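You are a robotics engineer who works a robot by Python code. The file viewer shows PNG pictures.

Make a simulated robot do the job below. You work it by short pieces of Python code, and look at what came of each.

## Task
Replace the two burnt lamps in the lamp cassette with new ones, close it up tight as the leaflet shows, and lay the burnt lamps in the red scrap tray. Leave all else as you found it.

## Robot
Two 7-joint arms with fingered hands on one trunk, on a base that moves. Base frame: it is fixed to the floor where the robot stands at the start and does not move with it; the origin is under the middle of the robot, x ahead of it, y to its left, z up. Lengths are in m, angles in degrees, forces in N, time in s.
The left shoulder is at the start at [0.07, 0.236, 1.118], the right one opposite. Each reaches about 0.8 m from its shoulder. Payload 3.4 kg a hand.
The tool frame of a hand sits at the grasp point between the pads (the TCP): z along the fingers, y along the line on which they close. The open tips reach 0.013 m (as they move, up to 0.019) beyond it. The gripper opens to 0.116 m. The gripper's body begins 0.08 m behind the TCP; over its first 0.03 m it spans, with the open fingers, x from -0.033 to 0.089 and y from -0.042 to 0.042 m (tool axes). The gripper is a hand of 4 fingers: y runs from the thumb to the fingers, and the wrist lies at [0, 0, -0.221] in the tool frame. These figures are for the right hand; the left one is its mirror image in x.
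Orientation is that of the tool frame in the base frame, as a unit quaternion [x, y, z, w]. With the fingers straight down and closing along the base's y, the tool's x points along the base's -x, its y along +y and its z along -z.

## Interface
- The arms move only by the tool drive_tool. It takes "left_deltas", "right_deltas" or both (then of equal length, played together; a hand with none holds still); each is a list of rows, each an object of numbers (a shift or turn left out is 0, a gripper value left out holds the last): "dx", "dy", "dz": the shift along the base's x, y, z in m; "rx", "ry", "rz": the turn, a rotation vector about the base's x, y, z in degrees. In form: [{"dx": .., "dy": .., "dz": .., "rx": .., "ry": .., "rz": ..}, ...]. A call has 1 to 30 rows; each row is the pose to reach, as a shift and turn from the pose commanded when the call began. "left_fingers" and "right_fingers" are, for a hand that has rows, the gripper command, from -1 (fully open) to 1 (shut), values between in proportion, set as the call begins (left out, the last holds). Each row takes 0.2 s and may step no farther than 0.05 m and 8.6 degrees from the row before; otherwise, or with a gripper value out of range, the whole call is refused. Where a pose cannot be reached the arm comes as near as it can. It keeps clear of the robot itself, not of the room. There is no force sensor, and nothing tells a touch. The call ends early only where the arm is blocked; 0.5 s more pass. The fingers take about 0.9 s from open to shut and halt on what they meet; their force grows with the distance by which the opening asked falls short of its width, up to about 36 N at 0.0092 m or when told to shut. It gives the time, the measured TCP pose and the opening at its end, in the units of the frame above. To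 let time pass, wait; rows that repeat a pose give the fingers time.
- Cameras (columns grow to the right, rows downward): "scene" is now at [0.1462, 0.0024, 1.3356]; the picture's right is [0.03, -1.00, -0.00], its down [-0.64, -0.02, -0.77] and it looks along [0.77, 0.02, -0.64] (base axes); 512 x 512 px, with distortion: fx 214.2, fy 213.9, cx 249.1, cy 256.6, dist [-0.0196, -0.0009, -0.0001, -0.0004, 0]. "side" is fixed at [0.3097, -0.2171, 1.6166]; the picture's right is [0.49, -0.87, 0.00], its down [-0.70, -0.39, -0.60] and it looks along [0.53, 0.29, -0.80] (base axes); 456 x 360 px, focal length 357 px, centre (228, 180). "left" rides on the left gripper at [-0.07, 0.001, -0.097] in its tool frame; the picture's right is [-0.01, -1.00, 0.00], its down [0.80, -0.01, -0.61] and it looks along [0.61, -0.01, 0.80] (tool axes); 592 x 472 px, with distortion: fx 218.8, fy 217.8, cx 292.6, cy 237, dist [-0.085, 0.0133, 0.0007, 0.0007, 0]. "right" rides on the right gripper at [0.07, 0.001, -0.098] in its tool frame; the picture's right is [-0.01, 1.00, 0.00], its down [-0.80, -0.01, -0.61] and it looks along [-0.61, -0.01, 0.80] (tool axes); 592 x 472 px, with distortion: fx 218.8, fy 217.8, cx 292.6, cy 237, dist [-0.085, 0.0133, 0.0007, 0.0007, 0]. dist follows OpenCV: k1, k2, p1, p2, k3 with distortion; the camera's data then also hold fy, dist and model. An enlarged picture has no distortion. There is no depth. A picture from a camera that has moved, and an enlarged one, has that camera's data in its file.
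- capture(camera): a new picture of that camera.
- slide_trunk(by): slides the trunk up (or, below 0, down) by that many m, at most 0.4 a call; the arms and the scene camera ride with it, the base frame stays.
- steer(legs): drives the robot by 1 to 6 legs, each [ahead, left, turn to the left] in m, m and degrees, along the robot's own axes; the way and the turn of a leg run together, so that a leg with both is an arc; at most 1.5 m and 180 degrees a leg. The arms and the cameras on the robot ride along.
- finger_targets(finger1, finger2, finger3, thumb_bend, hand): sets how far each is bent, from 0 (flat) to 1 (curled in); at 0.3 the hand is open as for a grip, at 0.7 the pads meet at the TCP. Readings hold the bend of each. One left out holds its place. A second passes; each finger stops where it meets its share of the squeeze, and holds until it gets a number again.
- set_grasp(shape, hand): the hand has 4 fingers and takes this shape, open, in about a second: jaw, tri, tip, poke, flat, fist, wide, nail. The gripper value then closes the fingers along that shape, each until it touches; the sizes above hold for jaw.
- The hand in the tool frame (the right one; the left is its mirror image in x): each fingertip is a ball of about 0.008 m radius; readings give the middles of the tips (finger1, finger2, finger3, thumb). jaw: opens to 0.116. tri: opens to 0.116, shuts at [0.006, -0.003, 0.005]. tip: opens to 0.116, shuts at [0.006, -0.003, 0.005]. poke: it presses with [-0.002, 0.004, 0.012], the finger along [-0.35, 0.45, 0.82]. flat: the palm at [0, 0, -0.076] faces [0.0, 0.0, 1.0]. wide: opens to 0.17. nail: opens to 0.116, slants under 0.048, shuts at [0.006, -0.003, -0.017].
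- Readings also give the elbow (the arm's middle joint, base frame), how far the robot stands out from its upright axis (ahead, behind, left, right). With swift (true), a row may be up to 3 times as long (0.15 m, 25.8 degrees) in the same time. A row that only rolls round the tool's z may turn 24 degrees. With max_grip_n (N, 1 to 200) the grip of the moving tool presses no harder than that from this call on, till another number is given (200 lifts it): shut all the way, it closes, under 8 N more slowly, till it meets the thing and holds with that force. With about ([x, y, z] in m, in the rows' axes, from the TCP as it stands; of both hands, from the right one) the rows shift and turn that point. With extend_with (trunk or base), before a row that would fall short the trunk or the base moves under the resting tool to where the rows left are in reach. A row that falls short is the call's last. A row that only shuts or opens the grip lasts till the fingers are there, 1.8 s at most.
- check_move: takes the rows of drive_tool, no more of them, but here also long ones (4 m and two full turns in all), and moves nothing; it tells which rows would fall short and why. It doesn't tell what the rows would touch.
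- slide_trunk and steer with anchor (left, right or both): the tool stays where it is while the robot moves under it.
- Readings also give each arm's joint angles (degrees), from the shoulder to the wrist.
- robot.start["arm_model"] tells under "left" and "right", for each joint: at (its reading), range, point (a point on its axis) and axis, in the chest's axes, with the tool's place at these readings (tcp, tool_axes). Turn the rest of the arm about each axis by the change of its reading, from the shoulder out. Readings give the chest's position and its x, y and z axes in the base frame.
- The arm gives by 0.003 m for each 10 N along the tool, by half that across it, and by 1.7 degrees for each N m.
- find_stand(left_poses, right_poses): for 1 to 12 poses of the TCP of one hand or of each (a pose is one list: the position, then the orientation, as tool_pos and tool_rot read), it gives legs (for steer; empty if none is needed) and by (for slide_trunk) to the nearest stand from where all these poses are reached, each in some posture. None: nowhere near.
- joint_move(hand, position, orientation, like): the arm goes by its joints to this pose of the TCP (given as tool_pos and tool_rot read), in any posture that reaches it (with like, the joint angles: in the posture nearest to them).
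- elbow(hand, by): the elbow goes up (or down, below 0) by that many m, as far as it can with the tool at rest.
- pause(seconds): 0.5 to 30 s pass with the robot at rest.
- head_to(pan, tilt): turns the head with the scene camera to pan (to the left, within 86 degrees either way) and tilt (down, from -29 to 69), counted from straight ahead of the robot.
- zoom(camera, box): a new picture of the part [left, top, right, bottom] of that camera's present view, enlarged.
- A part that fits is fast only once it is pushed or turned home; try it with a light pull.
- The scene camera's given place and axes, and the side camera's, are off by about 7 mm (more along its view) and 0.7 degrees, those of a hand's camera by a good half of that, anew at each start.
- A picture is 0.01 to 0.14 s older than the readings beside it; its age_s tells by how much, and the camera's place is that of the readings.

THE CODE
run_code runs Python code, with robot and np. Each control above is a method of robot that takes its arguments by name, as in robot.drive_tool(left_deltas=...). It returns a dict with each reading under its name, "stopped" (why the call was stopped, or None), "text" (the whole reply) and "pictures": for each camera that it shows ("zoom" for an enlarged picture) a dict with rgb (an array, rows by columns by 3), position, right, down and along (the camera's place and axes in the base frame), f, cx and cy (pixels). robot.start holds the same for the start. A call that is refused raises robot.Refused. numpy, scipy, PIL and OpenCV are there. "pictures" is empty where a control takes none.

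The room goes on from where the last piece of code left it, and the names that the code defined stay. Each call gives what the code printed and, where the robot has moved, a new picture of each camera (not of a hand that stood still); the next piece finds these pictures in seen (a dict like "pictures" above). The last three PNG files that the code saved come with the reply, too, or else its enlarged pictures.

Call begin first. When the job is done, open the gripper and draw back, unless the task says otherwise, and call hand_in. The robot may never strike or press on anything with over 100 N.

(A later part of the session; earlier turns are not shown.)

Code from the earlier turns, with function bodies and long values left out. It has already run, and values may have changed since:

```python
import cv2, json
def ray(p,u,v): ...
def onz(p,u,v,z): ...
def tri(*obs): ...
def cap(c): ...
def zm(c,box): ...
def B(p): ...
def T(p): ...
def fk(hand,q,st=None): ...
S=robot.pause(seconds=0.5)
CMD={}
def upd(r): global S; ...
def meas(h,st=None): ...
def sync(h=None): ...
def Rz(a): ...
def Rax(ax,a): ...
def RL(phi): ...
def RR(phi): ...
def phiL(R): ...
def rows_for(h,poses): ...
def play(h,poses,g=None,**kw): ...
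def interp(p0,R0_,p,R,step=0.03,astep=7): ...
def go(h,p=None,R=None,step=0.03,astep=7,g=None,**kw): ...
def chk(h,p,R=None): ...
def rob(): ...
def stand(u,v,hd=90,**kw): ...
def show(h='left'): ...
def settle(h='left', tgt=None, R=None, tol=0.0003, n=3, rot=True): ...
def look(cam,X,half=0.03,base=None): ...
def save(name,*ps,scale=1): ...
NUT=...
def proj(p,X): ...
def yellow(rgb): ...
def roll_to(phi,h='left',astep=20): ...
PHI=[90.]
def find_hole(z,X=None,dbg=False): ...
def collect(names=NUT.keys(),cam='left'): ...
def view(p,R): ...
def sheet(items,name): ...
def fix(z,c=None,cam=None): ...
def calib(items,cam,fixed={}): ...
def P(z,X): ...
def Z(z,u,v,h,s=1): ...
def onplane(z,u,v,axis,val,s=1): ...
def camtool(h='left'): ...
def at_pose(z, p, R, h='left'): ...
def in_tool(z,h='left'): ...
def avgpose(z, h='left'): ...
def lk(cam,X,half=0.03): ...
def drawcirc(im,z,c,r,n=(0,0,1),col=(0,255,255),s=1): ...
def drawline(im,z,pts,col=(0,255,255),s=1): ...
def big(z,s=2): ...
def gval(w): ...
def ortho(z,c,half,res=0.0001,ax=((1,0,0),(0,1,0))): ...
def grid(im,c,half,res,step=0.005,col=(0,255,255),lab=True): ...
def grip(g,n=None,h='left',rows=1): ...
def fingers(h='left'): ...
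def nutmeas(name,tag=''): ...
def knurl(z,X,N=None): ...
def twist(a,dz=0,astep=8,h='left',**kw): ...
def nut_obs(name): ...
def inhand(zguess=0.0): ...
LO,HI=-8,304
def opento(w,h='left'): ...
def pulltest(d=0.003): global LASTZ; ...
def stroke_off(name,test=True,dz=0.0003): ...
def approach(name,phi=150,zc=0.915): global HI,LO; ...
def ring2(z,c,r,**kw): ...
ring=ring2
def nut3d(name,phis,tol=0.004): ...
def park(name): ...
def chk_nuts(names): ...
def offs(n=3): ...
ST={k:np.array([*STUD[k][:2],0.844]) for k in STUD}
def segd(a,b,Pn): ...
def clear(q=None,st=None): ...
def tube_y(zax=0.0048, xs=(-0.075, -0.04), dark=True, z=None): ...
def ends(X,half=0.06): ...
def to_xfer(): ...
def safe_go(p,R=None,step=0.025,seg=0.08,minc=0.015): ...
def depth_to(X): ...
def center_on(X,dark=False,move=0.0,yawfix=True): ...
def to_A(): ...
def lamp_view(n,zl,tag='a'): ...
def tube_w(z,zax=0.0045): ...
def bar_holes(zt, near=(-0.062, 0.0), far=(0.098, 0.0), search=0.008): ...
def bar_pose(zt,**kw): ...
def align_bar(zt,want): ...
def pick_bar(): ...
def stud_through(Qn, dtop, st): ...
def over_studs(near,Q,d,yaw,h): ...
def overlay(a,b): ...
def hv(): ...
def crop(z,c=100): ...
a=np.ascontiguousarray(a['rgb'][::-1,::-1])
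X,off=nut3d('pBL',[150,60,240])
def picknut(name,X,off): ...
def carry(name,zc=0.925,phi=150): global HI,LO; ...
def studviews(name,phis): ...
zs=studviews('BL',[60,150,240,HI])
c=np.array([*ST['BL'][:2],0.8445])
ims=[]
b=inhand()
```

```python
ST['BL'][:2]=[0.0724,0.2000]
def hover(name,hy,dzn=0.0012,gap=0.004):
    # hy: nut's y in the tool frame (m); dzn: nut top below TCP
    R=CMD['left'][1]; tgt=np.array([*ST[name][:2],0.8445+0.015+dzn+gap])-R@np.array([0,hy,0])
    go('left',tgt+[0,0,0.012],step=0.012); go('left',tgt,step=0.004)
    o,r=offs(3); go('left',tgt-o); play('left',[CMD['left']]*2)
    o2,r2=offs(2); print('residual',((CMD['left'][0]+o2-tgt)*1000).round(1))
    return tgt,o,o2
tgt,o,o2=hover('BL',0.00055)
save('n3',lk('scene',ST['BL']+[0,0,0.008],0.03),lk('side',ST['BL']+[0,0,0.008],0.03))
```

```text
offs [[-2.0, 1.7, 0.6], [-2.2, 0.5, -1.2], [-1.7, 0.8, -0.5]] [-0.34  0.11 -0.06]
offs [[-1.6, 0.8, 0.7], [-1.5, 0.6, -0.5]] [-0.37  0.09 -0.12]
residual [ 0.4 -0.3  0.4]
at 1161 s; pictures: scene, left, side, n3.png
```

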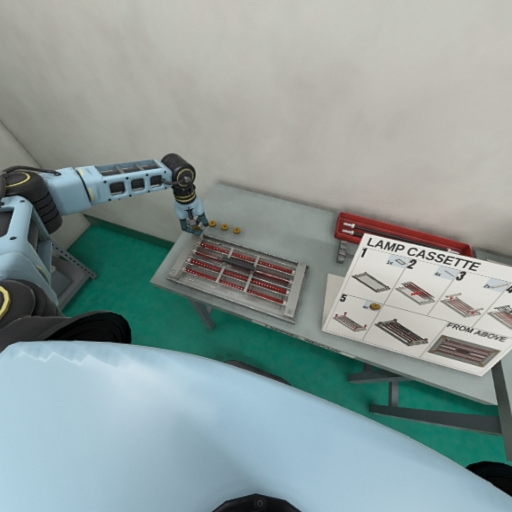

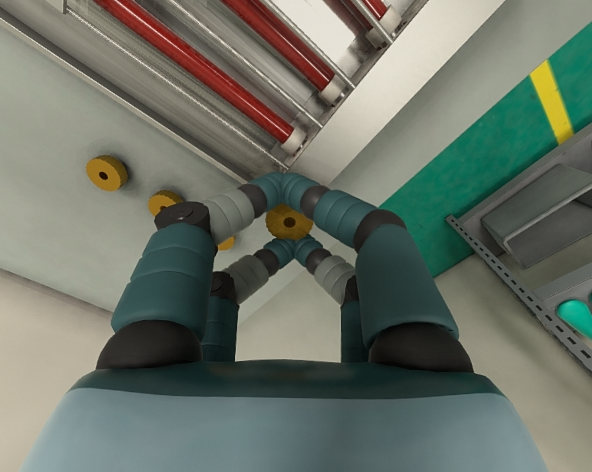

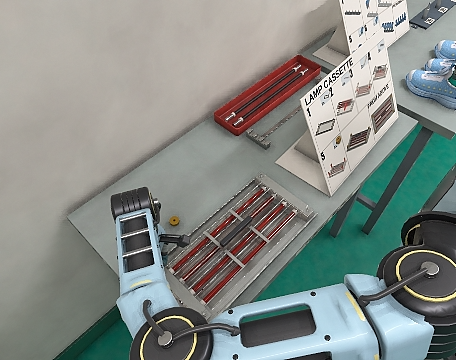

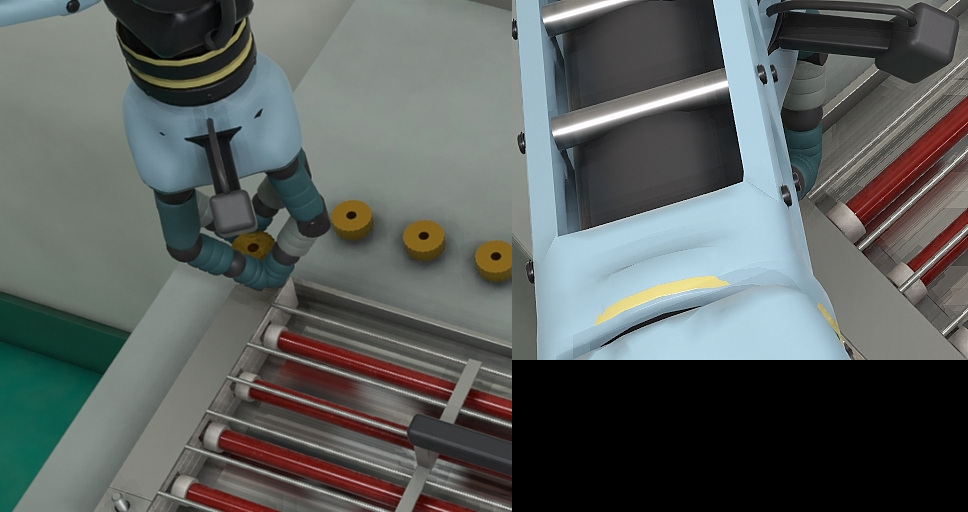

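```python
def seat(tgt,o,zend,stepz=0.002):
    R=CMD['left'][1]; b0=inhand(); print('start',b0[0][:2].round(2),round(b0[1],2)); pics=[b0[2]]
    zc=tgt[2]-0.003
    while True:
        play('left',[(np.array([tgt[0],tgt[1],zc])-o,R)]*3); b=inhand(); p=avgpose(b[2])[0]
        up=(b[0][0]-b0[0][0])/0.72
        print('aim %.4f'%zc,'meas',p.round(4),'in hand',b[0][:2].round(2),'sc %.2f'%b[1],'pushed up %.1f'%up)
        if up>1.0 or b[1]<0.35 or zc<=zend+1e-5: break
        zc=max(zend,zc-stepz)
    pics.append(b[2]); return zc,up,pics
o=(o+o2)/2
zc,up,pics=seat(tgt,o,0.8547); save('n4',*pics)
```

```text
start [-0.95  0.65] 0.72
aim 0.8617 meas [0.0712 0.1996 0.8622] in hand [-0.95  0.55] sc 0.71 pushed up 0.0
aim 0.8597 meas [0.0729 0.199  0.86  ] in hand [-0.95  0.55] sc 0.72 pushed up 0.0
aim 0.8577 meas [0.0726 0.2001 0.8582] in hand [-0.95  0.55] sc 0.71 pushed up 0.0
aim 0.8557 meas [0.0716 0.2004 0.8557] in hand [-1.05  0.65] sc 0.71 pushed up -0.1
aim 0.8547 meas [0.072  0.2    0.8544] in hand [-1.25  0.65] sc 0.73 pushed up -0.4
at 1165 s; pictures: scene, left, side, n4.png
```

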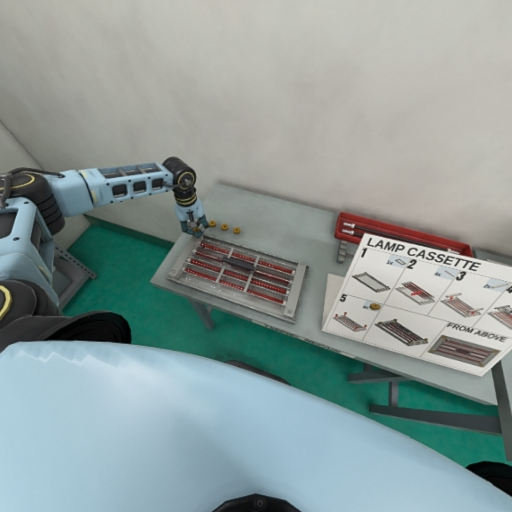

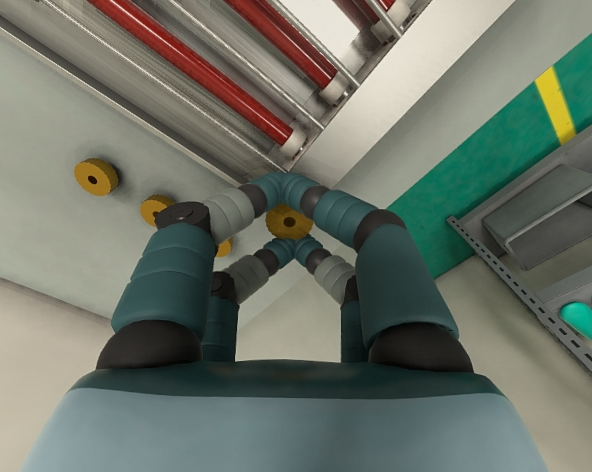

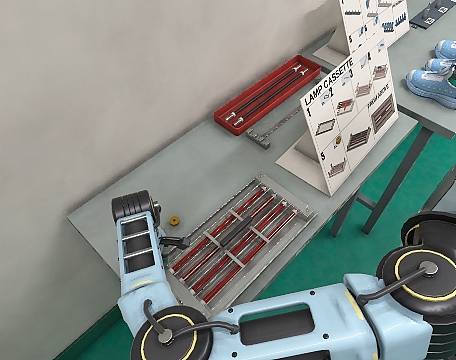

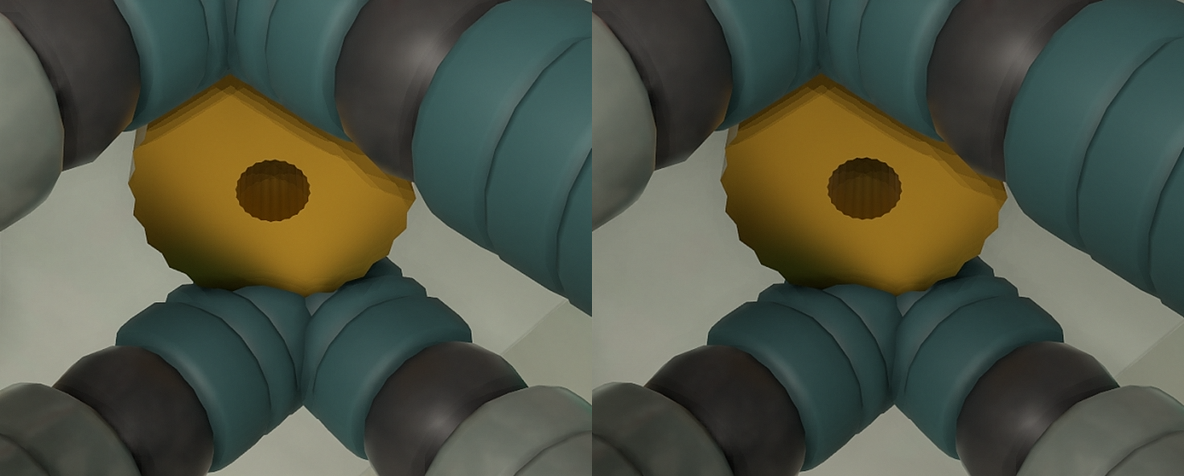

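```python
play('left',[(CMD['left'][0]-[0,0,0.001],CMD['left'][1])]*3); b=inhand(); print(b[0][:2].round(2),avgpose(b[2])[0])
twist(LO-PHI[0],dz=-0.0009,astep=15); show(); fingers()
b=inhand(); print(b[0][:2].round(2),avgpose(b[2])[0])
free=pulltest(0.002)
save('n5',*LASTZ)
```

```text
[-0.95  0.55] [0.0721 0.2    0.8541]
left pos [0.0723 0.2    0.8534] err mm [-1.4271  1.1347  0.4501] rot err [-0.01  0.11  0.02] phi -5.0 open 0.0001 q [74.1, 58.7, -97.0, 84.7, -96.9, 68.9, -156.9] elbow [-0.0342 -0.0631  1.1869] t 1170.1
open 0.0001 bend [0.7, 0.74, 0.71, 0.72] tips [[-18.7, 6.7, 4.3], [19.3, 0.2, 3.1], [19.2, -6.1, 5.7], [-19.5, 2.2, 1.7]]
[-0.45  0.15] [0.0718 0.2001 0.8533]
   engaged; in hand [-0.35  0.15] slip [1.4] scores 0.72 0.68
at 1173 s; pictures: scene, left, side, n5.png
```

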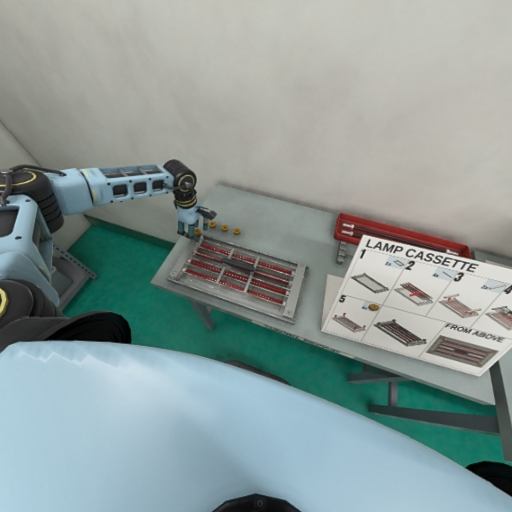

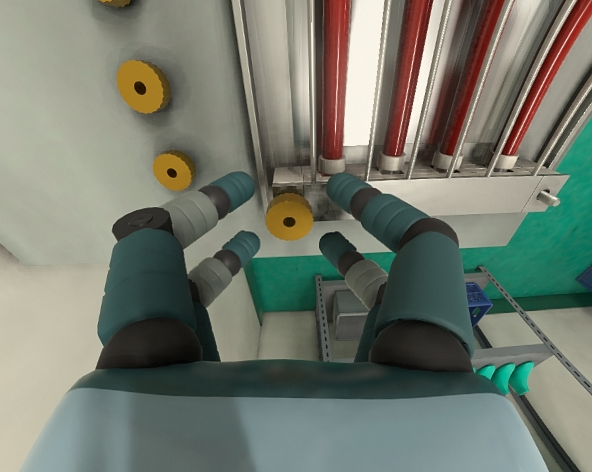

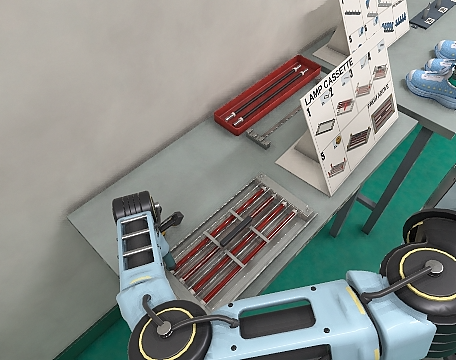

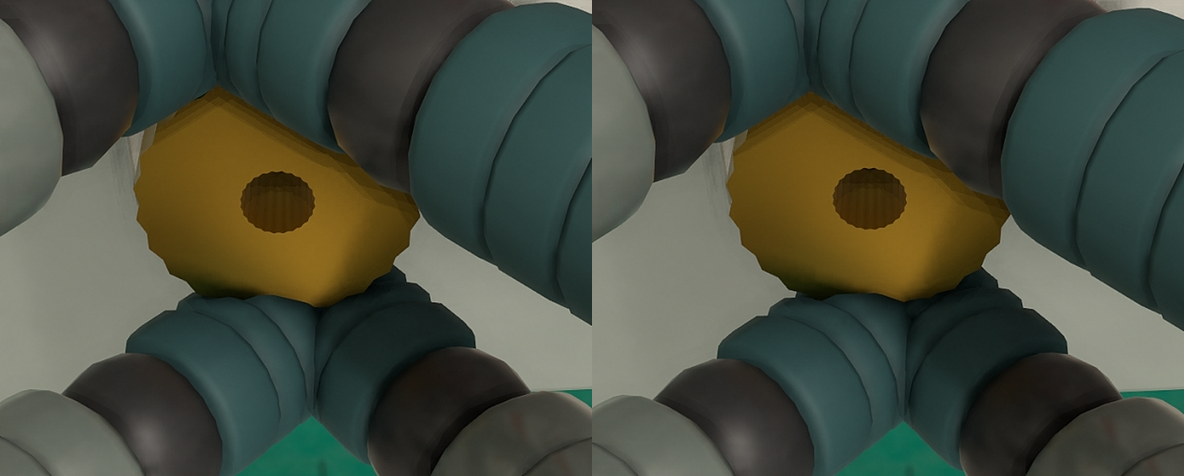

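```python
NUT['BL']=np.array([*ST['BL'][:2],0.8527])
HIST={k:[] for k in ST}
def phase(name):
    upd(robot.pause(seconds=0.5)); z=lk('left',NUT[name],0.02); X,sc_,v=ring(z,NUT[name],0.0034); return knurl(z,X,24)
def stroke_on(name,n=20,ang=None,dz=0.0003,astep=18):
    if S['left_opening']<0.03: opento(0.035)
    X,off=nut3d(name,[LO,LO+180,HI]); NUT[name]=np.array([0.5*(NUT[name][0]+X[0]),0.5*(NUT[name][1]+X[1]),X[2]]); HIST[name].append(round(X[2],4))
    play('left',[(NUT[name]+[0,0,dz]-off,CMD['left'][1])]*2)
    k0=phase(name)
    grip(1,n,rows=2); ang=ang or (HI-LO); twist(-ang,dz=-0.001*ang/360,astep=astep); fingers()
    opento(0.035); k1=phase(name); print('   knurl',k0,k1,'change %.1f'%((k1[0]-k0[0])%15),'if it followed %.1f'%((-ang)%15))
for i in range(2): stroke_on('BL')
X,off=nut3d('BL',[LO,LO+180,HI]); print(HIST)
```

```text
BL 3d [0.0723 0.2004 0.8517] res [0.3 0.3 0.3] sc [0.74, 0.79, 0.77] meas-cmd [-1.2  0.7  0.5] nut-tcp [-0.3  0.9 -1.8]
open 0.0002 bend [0.71, 0.73, 0.72, 0.7] tips [[-18.9, 6.6, 2.2], [19.3, 3.6, 2.4], [19.1, -4.4, 2.6], [-19.8, -0.8, 3.1]]
   knurl (np.float64(3.2), np.float64(0.094), 532) (np.float64(1.2), np.float64(0.096), 542) change 13.0 if it followed 3.0
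BL 3d [0.0726 0.2001 0.8515] res [0.6 0.  0.6] sc [0.76, 0.8, 0.77] meas-cmd [-1.3  0.4  0.3] nut-tcp [0.3 0.2 0.7]
open 0.0 bend [0.71, 0.72, 0.71, 0.7] tips [[-19.0, 5.4, 4.4], [18.8, 3.9, 2.9], [19.4, -4.7, 4.2], [-18.6, -4.4, 3.8]]
   knurl (np.float64(1.3), np.float64(0.09), 537) (np.float64(13.5), np.float64(0.102), 548) change 12.2 if it followed 3.0
BL 3d [0.072  0.1999 0.8507] res [0.2 0.1 0.1] sc [0.76, 0.79, 0.77] meas-cmd [-1.1 -0.1  0.4] nut-tcp [-0.6  0.3 -0.3]
{'BL': [np.float64(0.8517), np.float64(0.8515)], 'FL': [], 'BR': [], 'FR': []}
at 1209 s; pictures: scene, left, side, 2009_zoom.png, 2013_zoom.png, 2017_zoom.png
```

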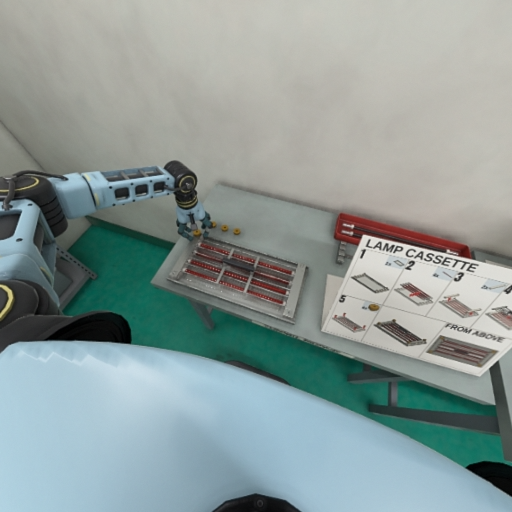

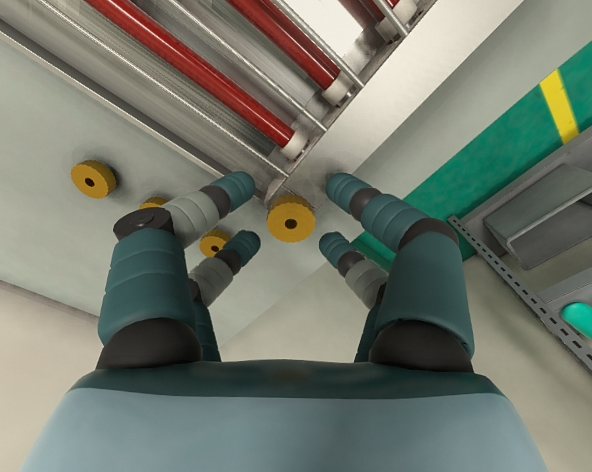

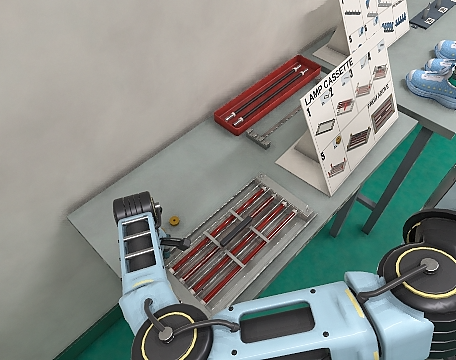

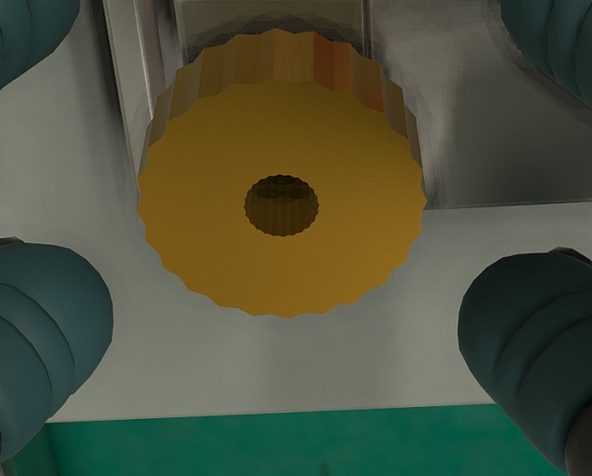

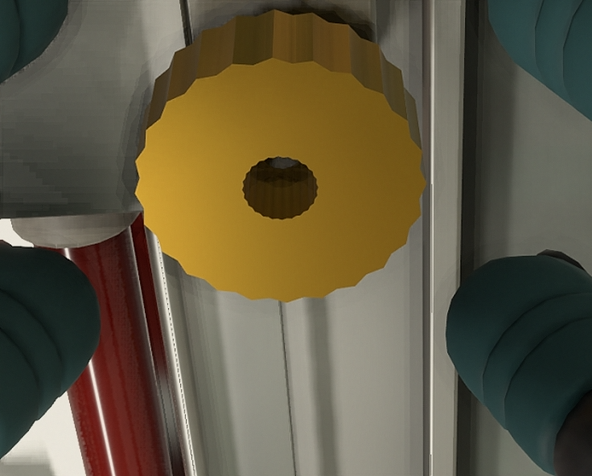

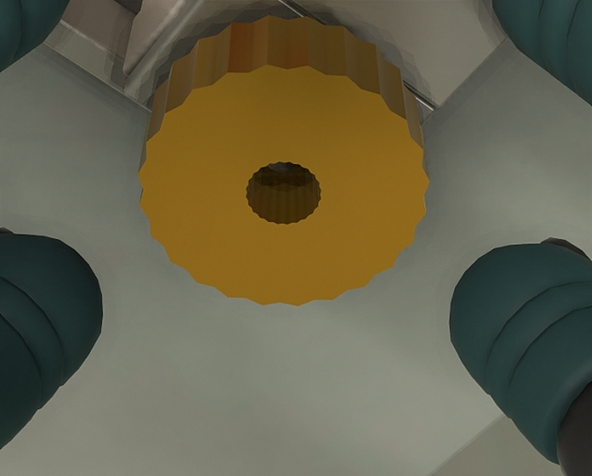

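```python
NUT['BL'][2]=0.8505
def fetch(pn,name):
    approach(pn,phi=150)
    X,off=nut3d(pn,[150,240,60]); NUT[pn]=X
    b=picknut(pn,X,off); assert b[2][1]>0.45 and np.hypot(*b[2][0][:2])<2.5
    carry(name,zc=0.93)
    phis=[LO+20,LO+110,LO+200,LO+290]
    zs=studviews(name,phis); twist(HI-PHI[0],astep=15)
    c=np.array([*ST[name][:2],0.8445]); ims=[]
    for z in zs:
        o=ortho(z,c,0.008,0.00004).copy(); cv2.circle(o,(200,200),int(0.0021/0.00004),(0,255,255),1); ims.append(o)
        print(((z['pose'][0]-CMD['left'][0])*1000).round(1))
    bb=inhand(); print('in hand',bb[:2])
    save('s_'+name,*ims); save('p_'+name,b[0][2],b[2][2],bb[2])
    return X,b,bb
X,b,bb=fetch('pFR','FR')
```

```text
range 0 312
left pos [0.1381 0.2778 0.8399] err mm [-2.4789  1.1427 -0.5654] rot err [0.01 0.11 0.12] phi 150.1 open 0.0346 q [71.8, 35.7, -92.0, 58.1, -96.2, 71.5, -5.9] elbow [0.0469 0.003  1.1602] t 1216.0
pFR 3d [0.1405 0.2764 0.8146] res [0.6 0.5 0.2] sc [0.82, 0.77, 0.81] meas-cmd [-1.2  0.4 -0.4] nut-tcp [  1.2  -0.7 -25.5]
before grip [-2.65  1.55] 0.52
trim [-1.95  0.25] 0.56
open 0.0 bend [0.71, 0.72, 0.71, 0.72] tips [[-19.3, 6.0, 3.7], [19.6, 3.7, 5.1], [19.1, -6.2, 4.0], [-19.4, -4.5, 2.5]]
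gripped [-1.35  0.25] 0.53
lifted [-1.35  0.35] 0.52
range -72 240
left pos [0.4408 0.0382 0.9301] err mm [-0.2831  0.2676  0.1   ] rot err [ 0.1  -0.13  0.12] phi 150.1 open 0.0 q [78.7, 16.5, -95.4, 111.4, -103.4, 86.0, 66.2] elbow [0.1353 0.0431 1.181 ] t 1238.2
[-0.2  0.4  0.1]
[-0.2  0.7 -0.3]
[-0.9  0.4  0.3]
[-1.   0.9 -0. ]
in hand (array([-1.45,  0.15,  0.  ]), 0.6660621762275696)
at 1250 s; pictures: scene, left, side, s_FR.png, p_FR.png
```

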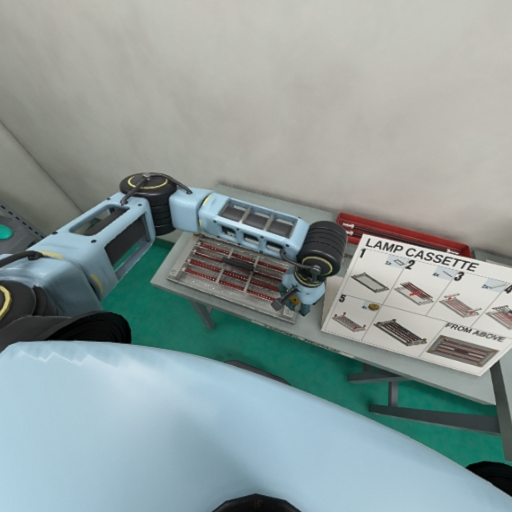

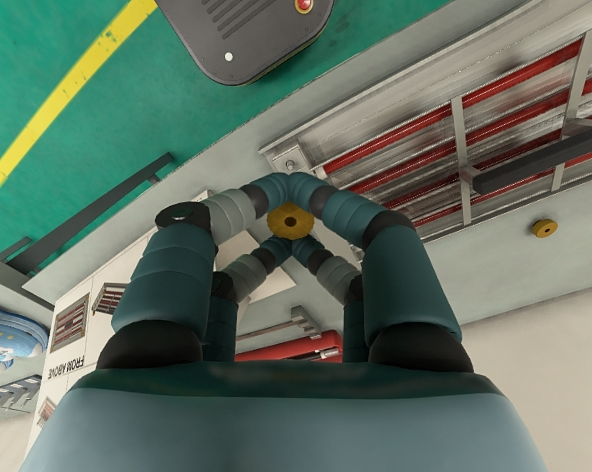

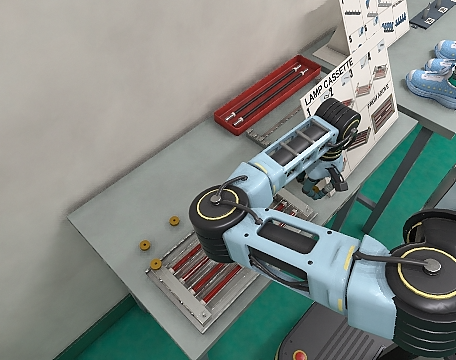

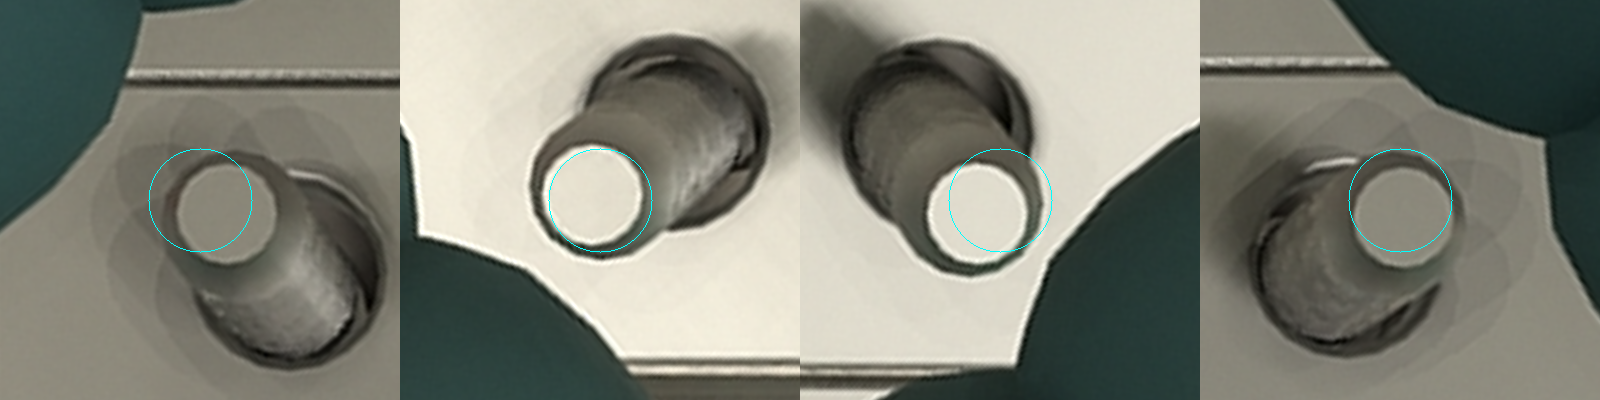

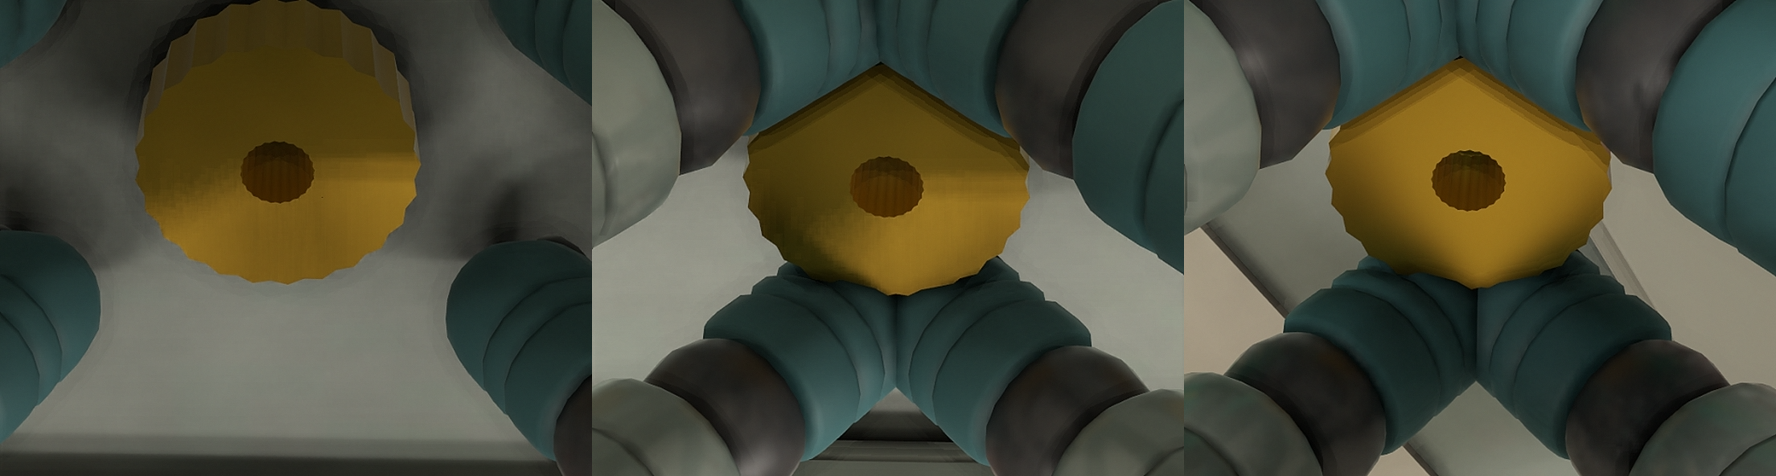

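```python
ST['FR'][:2]=[0.4410,0.0376]
dzn=0.0018
tgt,o,o2=hover('FR',0.00015,dzn=dzn)
o=(o+o2)/2
zc,up,pics=seat(tgt,o,0.8525+dzn); save('n6',*pics)
```

```text
offs [[-0.6, -0.1, 0.1], [-2.1, 0.6, -0.2], [-1.3, 0.4, 1.1]] [-0.1   0.32 -0.1 ]
offs [[-0.5, 0.4, 0.3], [-0.8, 0.5, -0.6]] [-0.11  0.3  -0.06]
residual [ 0.7  0.1 -0.4]
start [-1.45  0.15] 0.67
aim 0.8623 meas [0.4398 0.0376 0.8618] in hand [-1.35  0.15] sc 0.67 pushed up 0.1
aim 0.8603 meas [0.4405 0.0377 0.8607] in hand [-1.45  0.15] sc 0.67 pushed up 0.0
aim 0.8583 meas [0.4413 0.038  0.8586] in hand [-1.45  0.05] sc 0.68 pushed up 0.0
aim 0.8563 meas [0.4409 0.037  0.857 ] in hand [-1.35  0.05] sc 0.70 pushed up 0.1
aim 0.8543 meas [0.4418 0.0369 0.8551] in hand [-1.05 -0.05] sc 0.73 pushed up 0.6
at 1263 s; pictures: scene, left, side, n6.png
```

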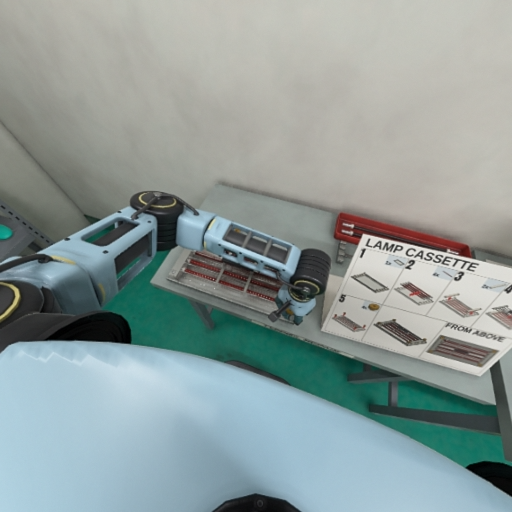

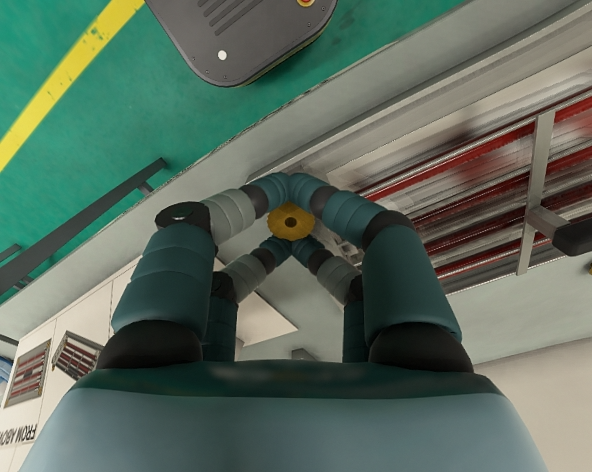

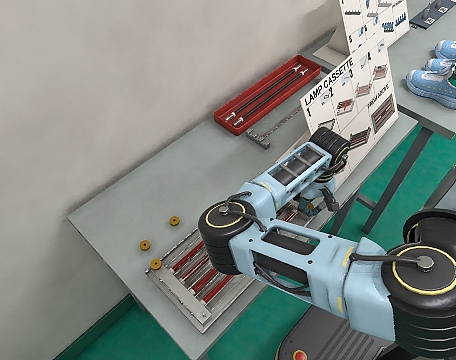

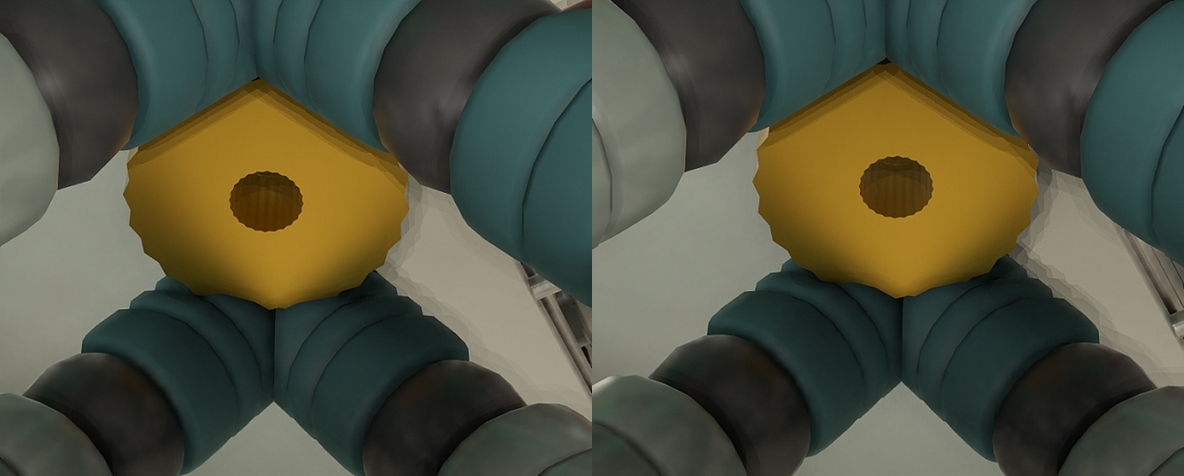

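```python
def start_thread(name,extra=0.0005):
    play('left',[(CMD['left'][0]-[0,0,extra],CMD['left'][1])]*2)
    twist(LO-PHI[0],dz=-0.0009,astep=15); show(); fingers()
    free=pulltest(0.002)
    if free: return False
    NUT[name]=np.array([*ST[name][:2],0.8525])
    for i in range(2): stroke_on(name)
    X,off=nut3d(name,[LO,LO+180,HI]); HIST[name].append(round(X[2],4)); NUT[name][2]=X[2]; print(HIST); return True
print(start_thread('FR')); save('n7',lk('left',NUT['FR'],0.02))
```

```text
left pos [0.4418 0.0376 0.8534] err mm [-0.0306  0.307   0.6138] rot err [0.16 0.05 0.05] phi -71.9 open 0.0 q [89.1, 8.0, -118.5, 104.4, -98.8, 62.6, -152.9] elbow [0.1716 0.0518 1.2217] t 1268.7
open 0.0 bend [0.72, 0.73, 0.72, 0.74] tips [[-20.0, 5.2, 3.9], [19.2, 1.8, 3.7], [18.7, -5.0, 4.1], [-18.9, -2.4, 1.8]]
   engaged; in hand [-0.75 -0.25] slip [0.3, 1.2] scores 0.76 0.71
FR 3d [0.4412 0.0371 0.8526] res [0.4 0.5 0.2] sc [0.77, 0.84, 0.77] meas-cmd [-1.1  0.4  0.5] nut-tcp [ 0.5 -0.6 -0.7]
open 0.0 bend [0.7, 0.72, 0.71, 0.7] tips [[-18.5, 7.4, 6.1], [18.9, 4.8, 4.3], [19.0, -6.5, 3.9], [-18.5, -2.4, 4.3]]
   knurl (np.float64(11.2), np.float64(0.09), 516) (np.float64(5.6), np.float64(0.078), 513) change 9.4 if it followed 3.0
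FR 3d [0.4411 0.0373 0.8512] res [0.4 0.2 0.3] sc [0.76, 0.8, 0.77] meas-cmd [-1.2  0.  -0.4] nut-tcp [0.  0.4 0.1]
open 0.0 bend [0.71, 0.72, 0.73, 0.71] tips [[-18.9, 5.0, 3.6], [19.0, 4.6, 2.8], [18.5, -2.2, 4.2], [-18.7, -1.6, 3.9]]
   knurl (np.float64(5.4), np.float64(0.087), 493) (np.float64(4.9), np.float64(0.09), 499) change 14.5 if it followed 3.0
FR 3d [0.4413 0.0374 0.8504] res [0.2 0.2 0.3] sc [0.78, 0.83, 0.79] meas-cmd [-1.6  0.8  0.6] nut-tcp [ 0.7 -0.7 -1.2]
{'BL': [np.float64(0.8517), np.float64(0.8515)], 'FL': [], 'BR': [], 'FR': [np.float64(0.8526), np.float64(0.8512), np.float64(0.8504)]}
True
at 1311 s; pictures: scene, left, side, n7.png
```

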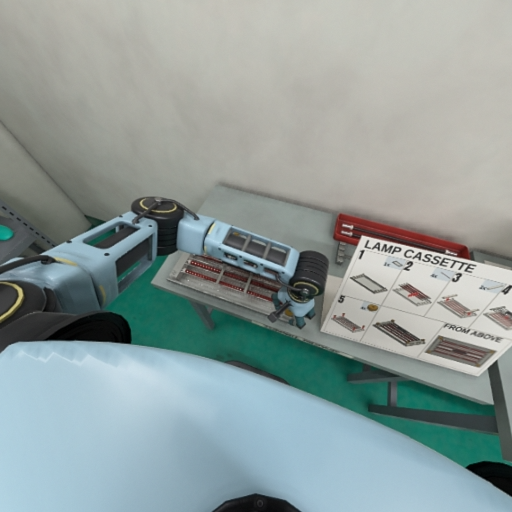

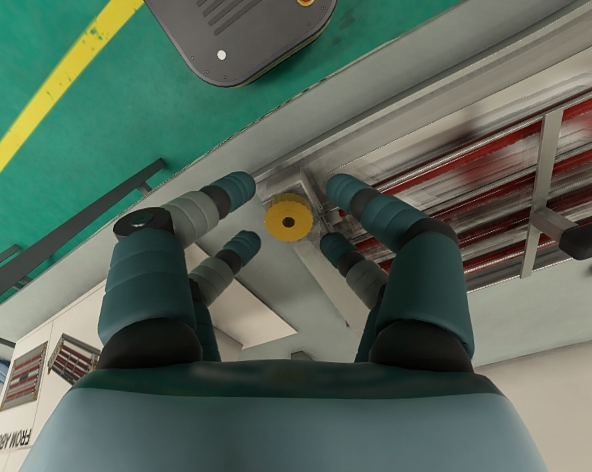

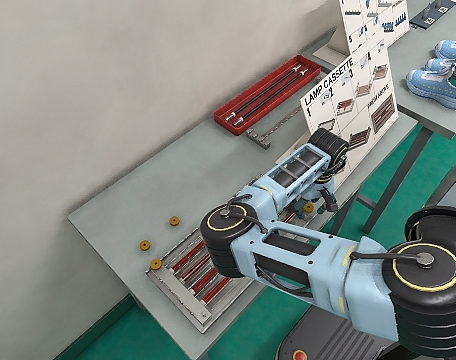

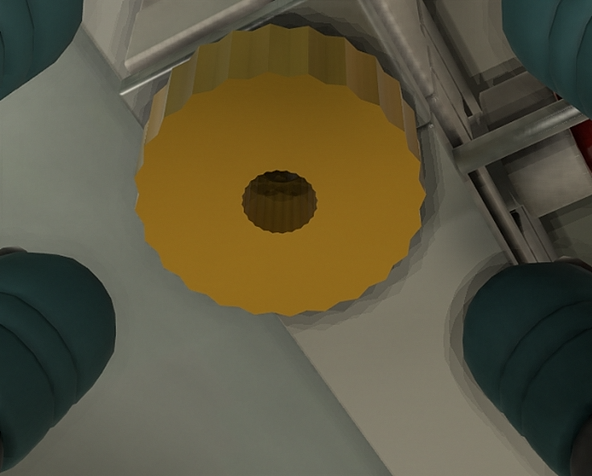

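```python
X,b,bb=fetch('pFL','FL')
```

```text
range 7 319
left pos [0.0894 0.2777 0.841 ] err mm [-1.7349  1.2073  1.0911] rot err [-0.1   0.13  0.27] phi 150.3 open 0.0354 q [71.5, 39.2, -92.6, 54.9, -93.9, 70.2, -12.7] elbow [ 0.0352 -0.0041  1.1666] t 1319.9
pFL 3d [0.0914 0.2765 0.8139] res [0.4 0.5 0.3] sc [0.83, 0.76, 0.8] meas-cmd [-1.   1.   0.9] nut-tcp [  1.3  -1.  -27. ]
before grip [-0.55 -0.05] 0.67
open 0.0002 bend [0.72, 0.72, 0.72, 0.7] tips [[-19.6, 5.2, 3.2], [19.5, 2.8, 4.9], [19.6, -2.4, 4.1], [-18.7, -0.4, 3.0]]
gripped [0.05 1.65] 0.62
lifted [0.05 1.65] 0.58
range -14 298
left pos [0.0685 0.041  0.9326] err mm [-2.8403  1.1713  2.6   ] rot err [ 0.1  -0.13 -0.13] phi 149.9 open 0.0002 q [76.2, 92.5, -94.7, 129.1, -101.4, 75.2, 8.2] elbow [-0.0904 -0.2081  1.2341] t 1339.7
[-1.4 -0.2  1.3]
[-2.7  0.6  1.7]
[-1.8  0.8  1.2]
[-2.   1.2  0.8]
in hand (array([-0.05,  1.65,  0.  ]), 0.7121396064758301)
at 1351 s; pictures: scene, left, side, s_FL.png, p_FL.png
```

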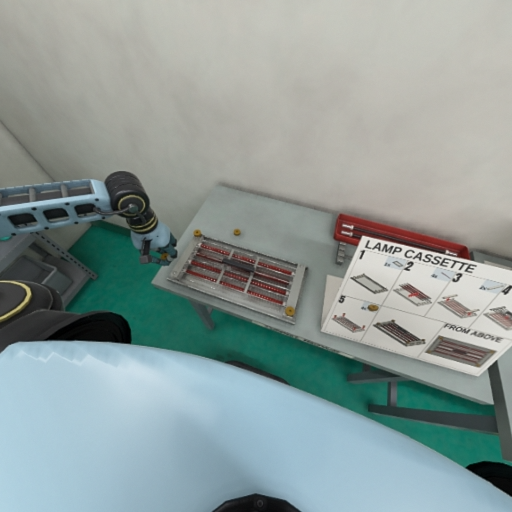

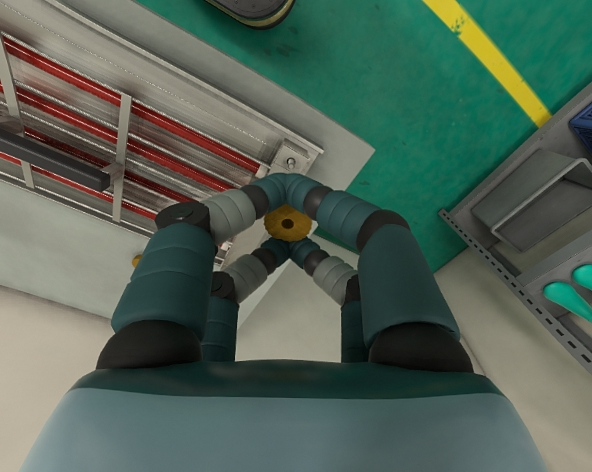

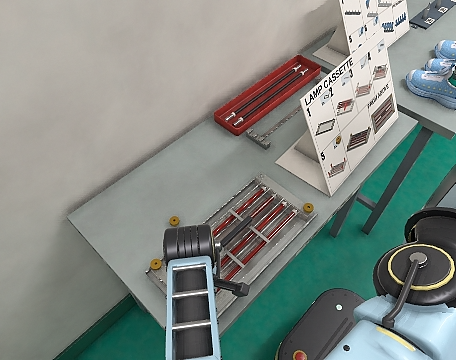

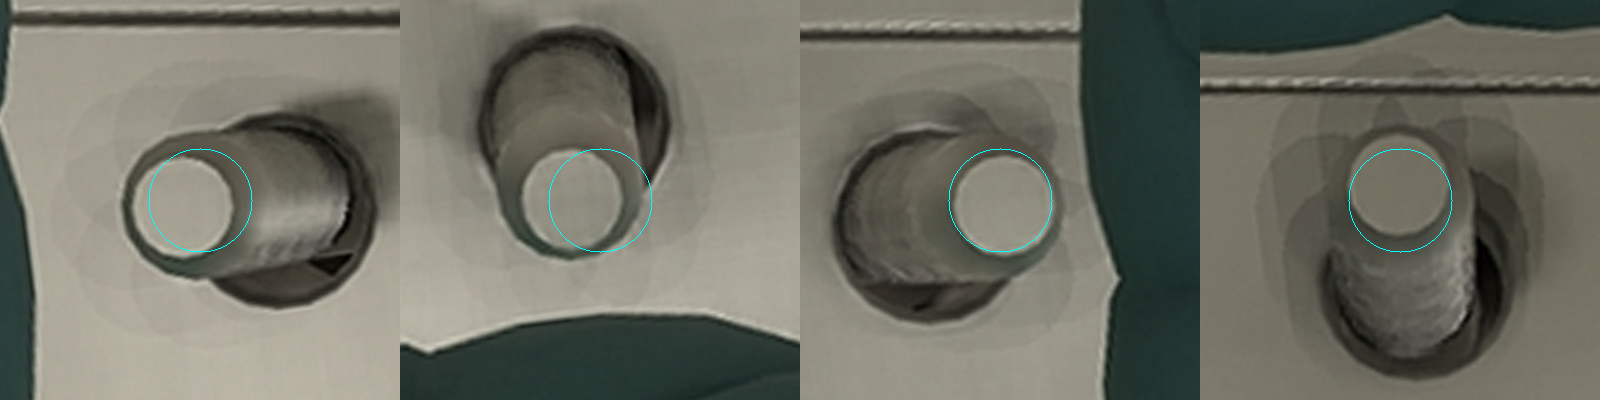

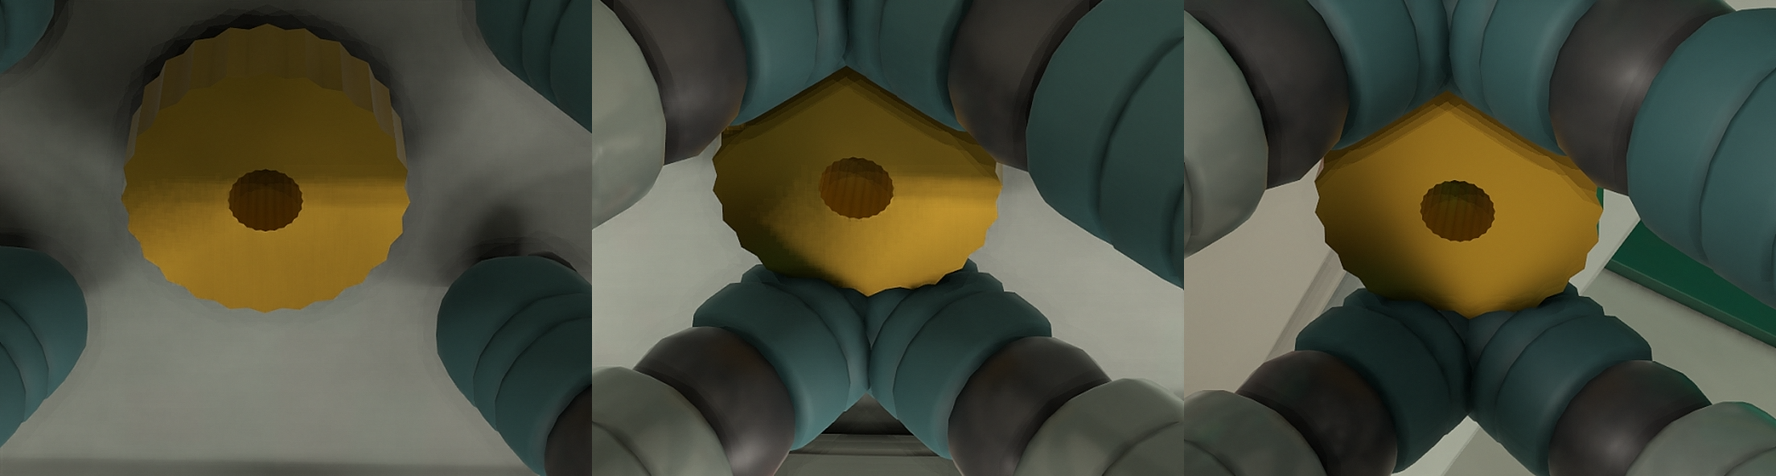

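```python
ST['FL'][:2]=[0.0710,0.0399]
dzn=0.0004; hy=0.00165
tgt,o,o2=hover('FL',hy,dzn=dzn)
o=(o+o2)/2
zc,up,pics=seat(tgt,o,0.8525+dzn); save('n8',*pics)
```

```text
offs [[-2.3, 0.9, 0.9], [-1.9, 1.7, 2.1], [-1.7, 0.1, 1.0]] [-0.26  0.14 -0.11]
offs [[-1.1, 0.7, 2.1], [-1.7, 0.9, 0.8]] [-0.25  0.12 -0.13]
residual [ 0.6 -0.1  0.1]
start [-0.05  1.65] 0.71
aim 0.8609 meas [0.0702 0.0393 0.861 ] in hand [-0.05  1.65] sc 0.71 pushed up 0.0
aim 0.8589 meas [0.0698 0.0391 0.8584] in hand [0.15 1.35] sc 0.77 pushed up 0.3
aim 0.8569 meas [0.0702 0.039  0.8559] in hand [-0.05  1.55] sc 0.74 pushed up 0.0
aim 0.8549 meas [0.0705 0.0397 0.8538] in hand [-0.25  1.55] sc 0.77 pushed up -0.3
aim 0.8529 meas [0.0704 0.0397 0.8533] in hand [0.15 1.65] sc 0.78 pushed up 0.3
at 1364 s; pictures: scene, left, side, n8.png
```

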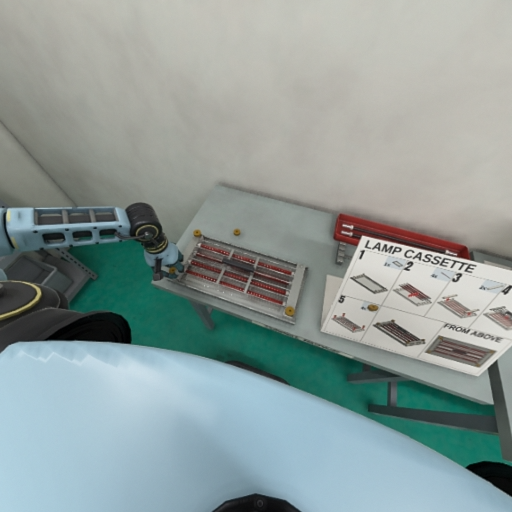

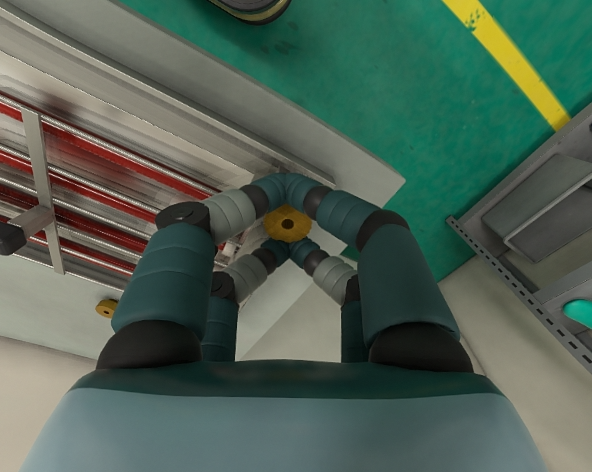

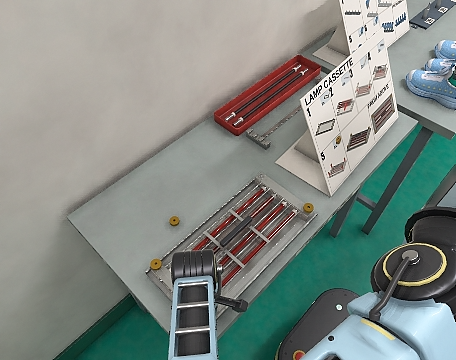

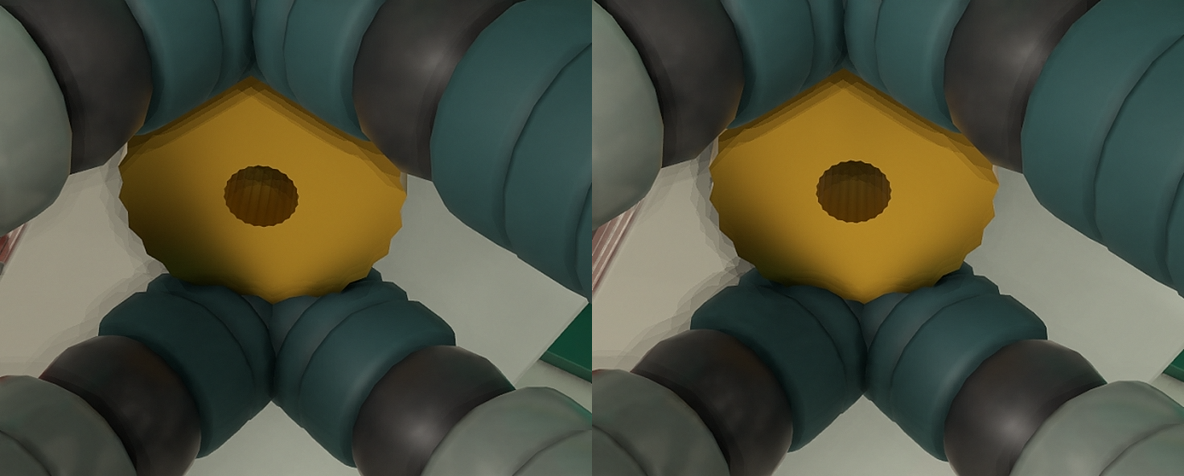

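```python
def start_thread(name,hy=0.0,extra=0.0005):
    p,R=CMD['left']; c=p+R@[0,hy,0]-[0,0,extra]
    play('left',[(p-[0,0,extra],R)]*2)
    a=LO-PHI[0]; n=int(np.ceil(abs(a)/12)); poses=[]
    for i in range(1,n+1):
        Ri=Rz(a*i/n)@R; poses.append((c-Ri@[0,hy*(1-0.7*i/n),0]-[0,0,0.0009*i/n],Ri))
    try: play('left',poses)
    except robot.Refused as e:
        print('refused',e); n=int(np.ceil(abs(a)/8)); poses=[]
        for i in range(1,n+1):
            Ri=Rz(a*i/n)@R; poses.append((c-Ri@[0,hy*(1-0.7*i/n),0]-[0,0,0.0009*i/n],Ri))
        play('left',poses)
    PHI[0]+=a; show(); fingers()
    free=pulltest(0.002)
    if free: return False
    NUT[name]=np.array([*ST[name][:2],0.8525])
    for i in range(2): stroke_on(name)
    X,off=nut3d(name,[LO,LO+180,HI]); HIST[name].append(round(X[2],4)); NUT[name][2]=X[2]; print(HIST); return True
print(start_thread('FL',hy)); save('n9',lk('left',NUT['FL'],0.02))
```

```text
left pos [0.0718 0.0391 0.8515] err mm [-0.7124  0.5971  1.3748] rot err [-0.12  0.23 -0.13] phi -14.1 open 0.0002 q [46.3, 85.0, -78.9, 121.5, -111.6, 65.0, -152.9] elbow [-0.0839 -0.1819  1.2128] t 1370.5
open 0.0002 bend [0.71, 0.72, 0.72, 0.7] tips [[-19.6, 5.2, 3.2], [19.5, 2.8, 4.9], [19.6, -2.4, 4.1], [-18.7, -0.4, 3.0]]
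   engaged; in hand [0.75 1.25] slip [0.6, 1.5] scores 0.76 0.73
FL 3d [0.0713 0.0403 0.8524] res [0.6 0.1 0.7] sc [0.74, 0.84, 0.78] meas-cmd [-1.2  0.7  0.4] nut-tcp [-0.   1.1  1.9]
open 0.0 bend [0.7, 0.71, 0.72, 0.7] tips [[-19.1, 8.0, 4.1], [18.6, 6.5, 3.0], [19.4, -4.1, 4.3], [-18.8, -2.1, 3.9]]
   knurl (np.float64(7.8), np.float64(0.099), 550) (np.float64(8.6), np.float64(0.09), 594) change 0.8 if it followed 3.0
FL 3d [0.0711 0.0401 0.851 ] res [0.1 0.1 0.1] sc [0.74, 0.82, 0.77] meas-cmd [-1.5  0.7  0.9] nut-tcp [ 0.2 -0.  -1.3]
open 0.0 bend [0.72, 0.72, 0.72, 0.7] tips [[-18.1, 4.9, 3.9], [19.3, 2.8, 4.4], [19.3, -2.3, 2.4], [-19.2, -2.6, 2.4]]
   knurl (np.float64(8.7), np.float64(0.09), 522) (np.float64(2.8), np.float64(0.087), 589) change 9.1 if it followed 3.0
FL 3d [0.0713 0.0401 0.851 ] res [0.5 0.5 0.5] sc [0.75, 0.84, 0.8] meas-cmd [-0.9  0.6  0.4] nut-tcp [-0.3  0.1  1. ]
{'BL': [np.float64(0.8517), np.float64(0.8515)], 'FL': [np.float64(0.8524), np.float64(0.851), np.float64(0.851)], 'BR': [], 'FR': [np.float64(0.8526), np.float64(0.8512), np.float64(0.8504)]}
True
at 1411 s; pictures: scene, left, side, n9.png
```

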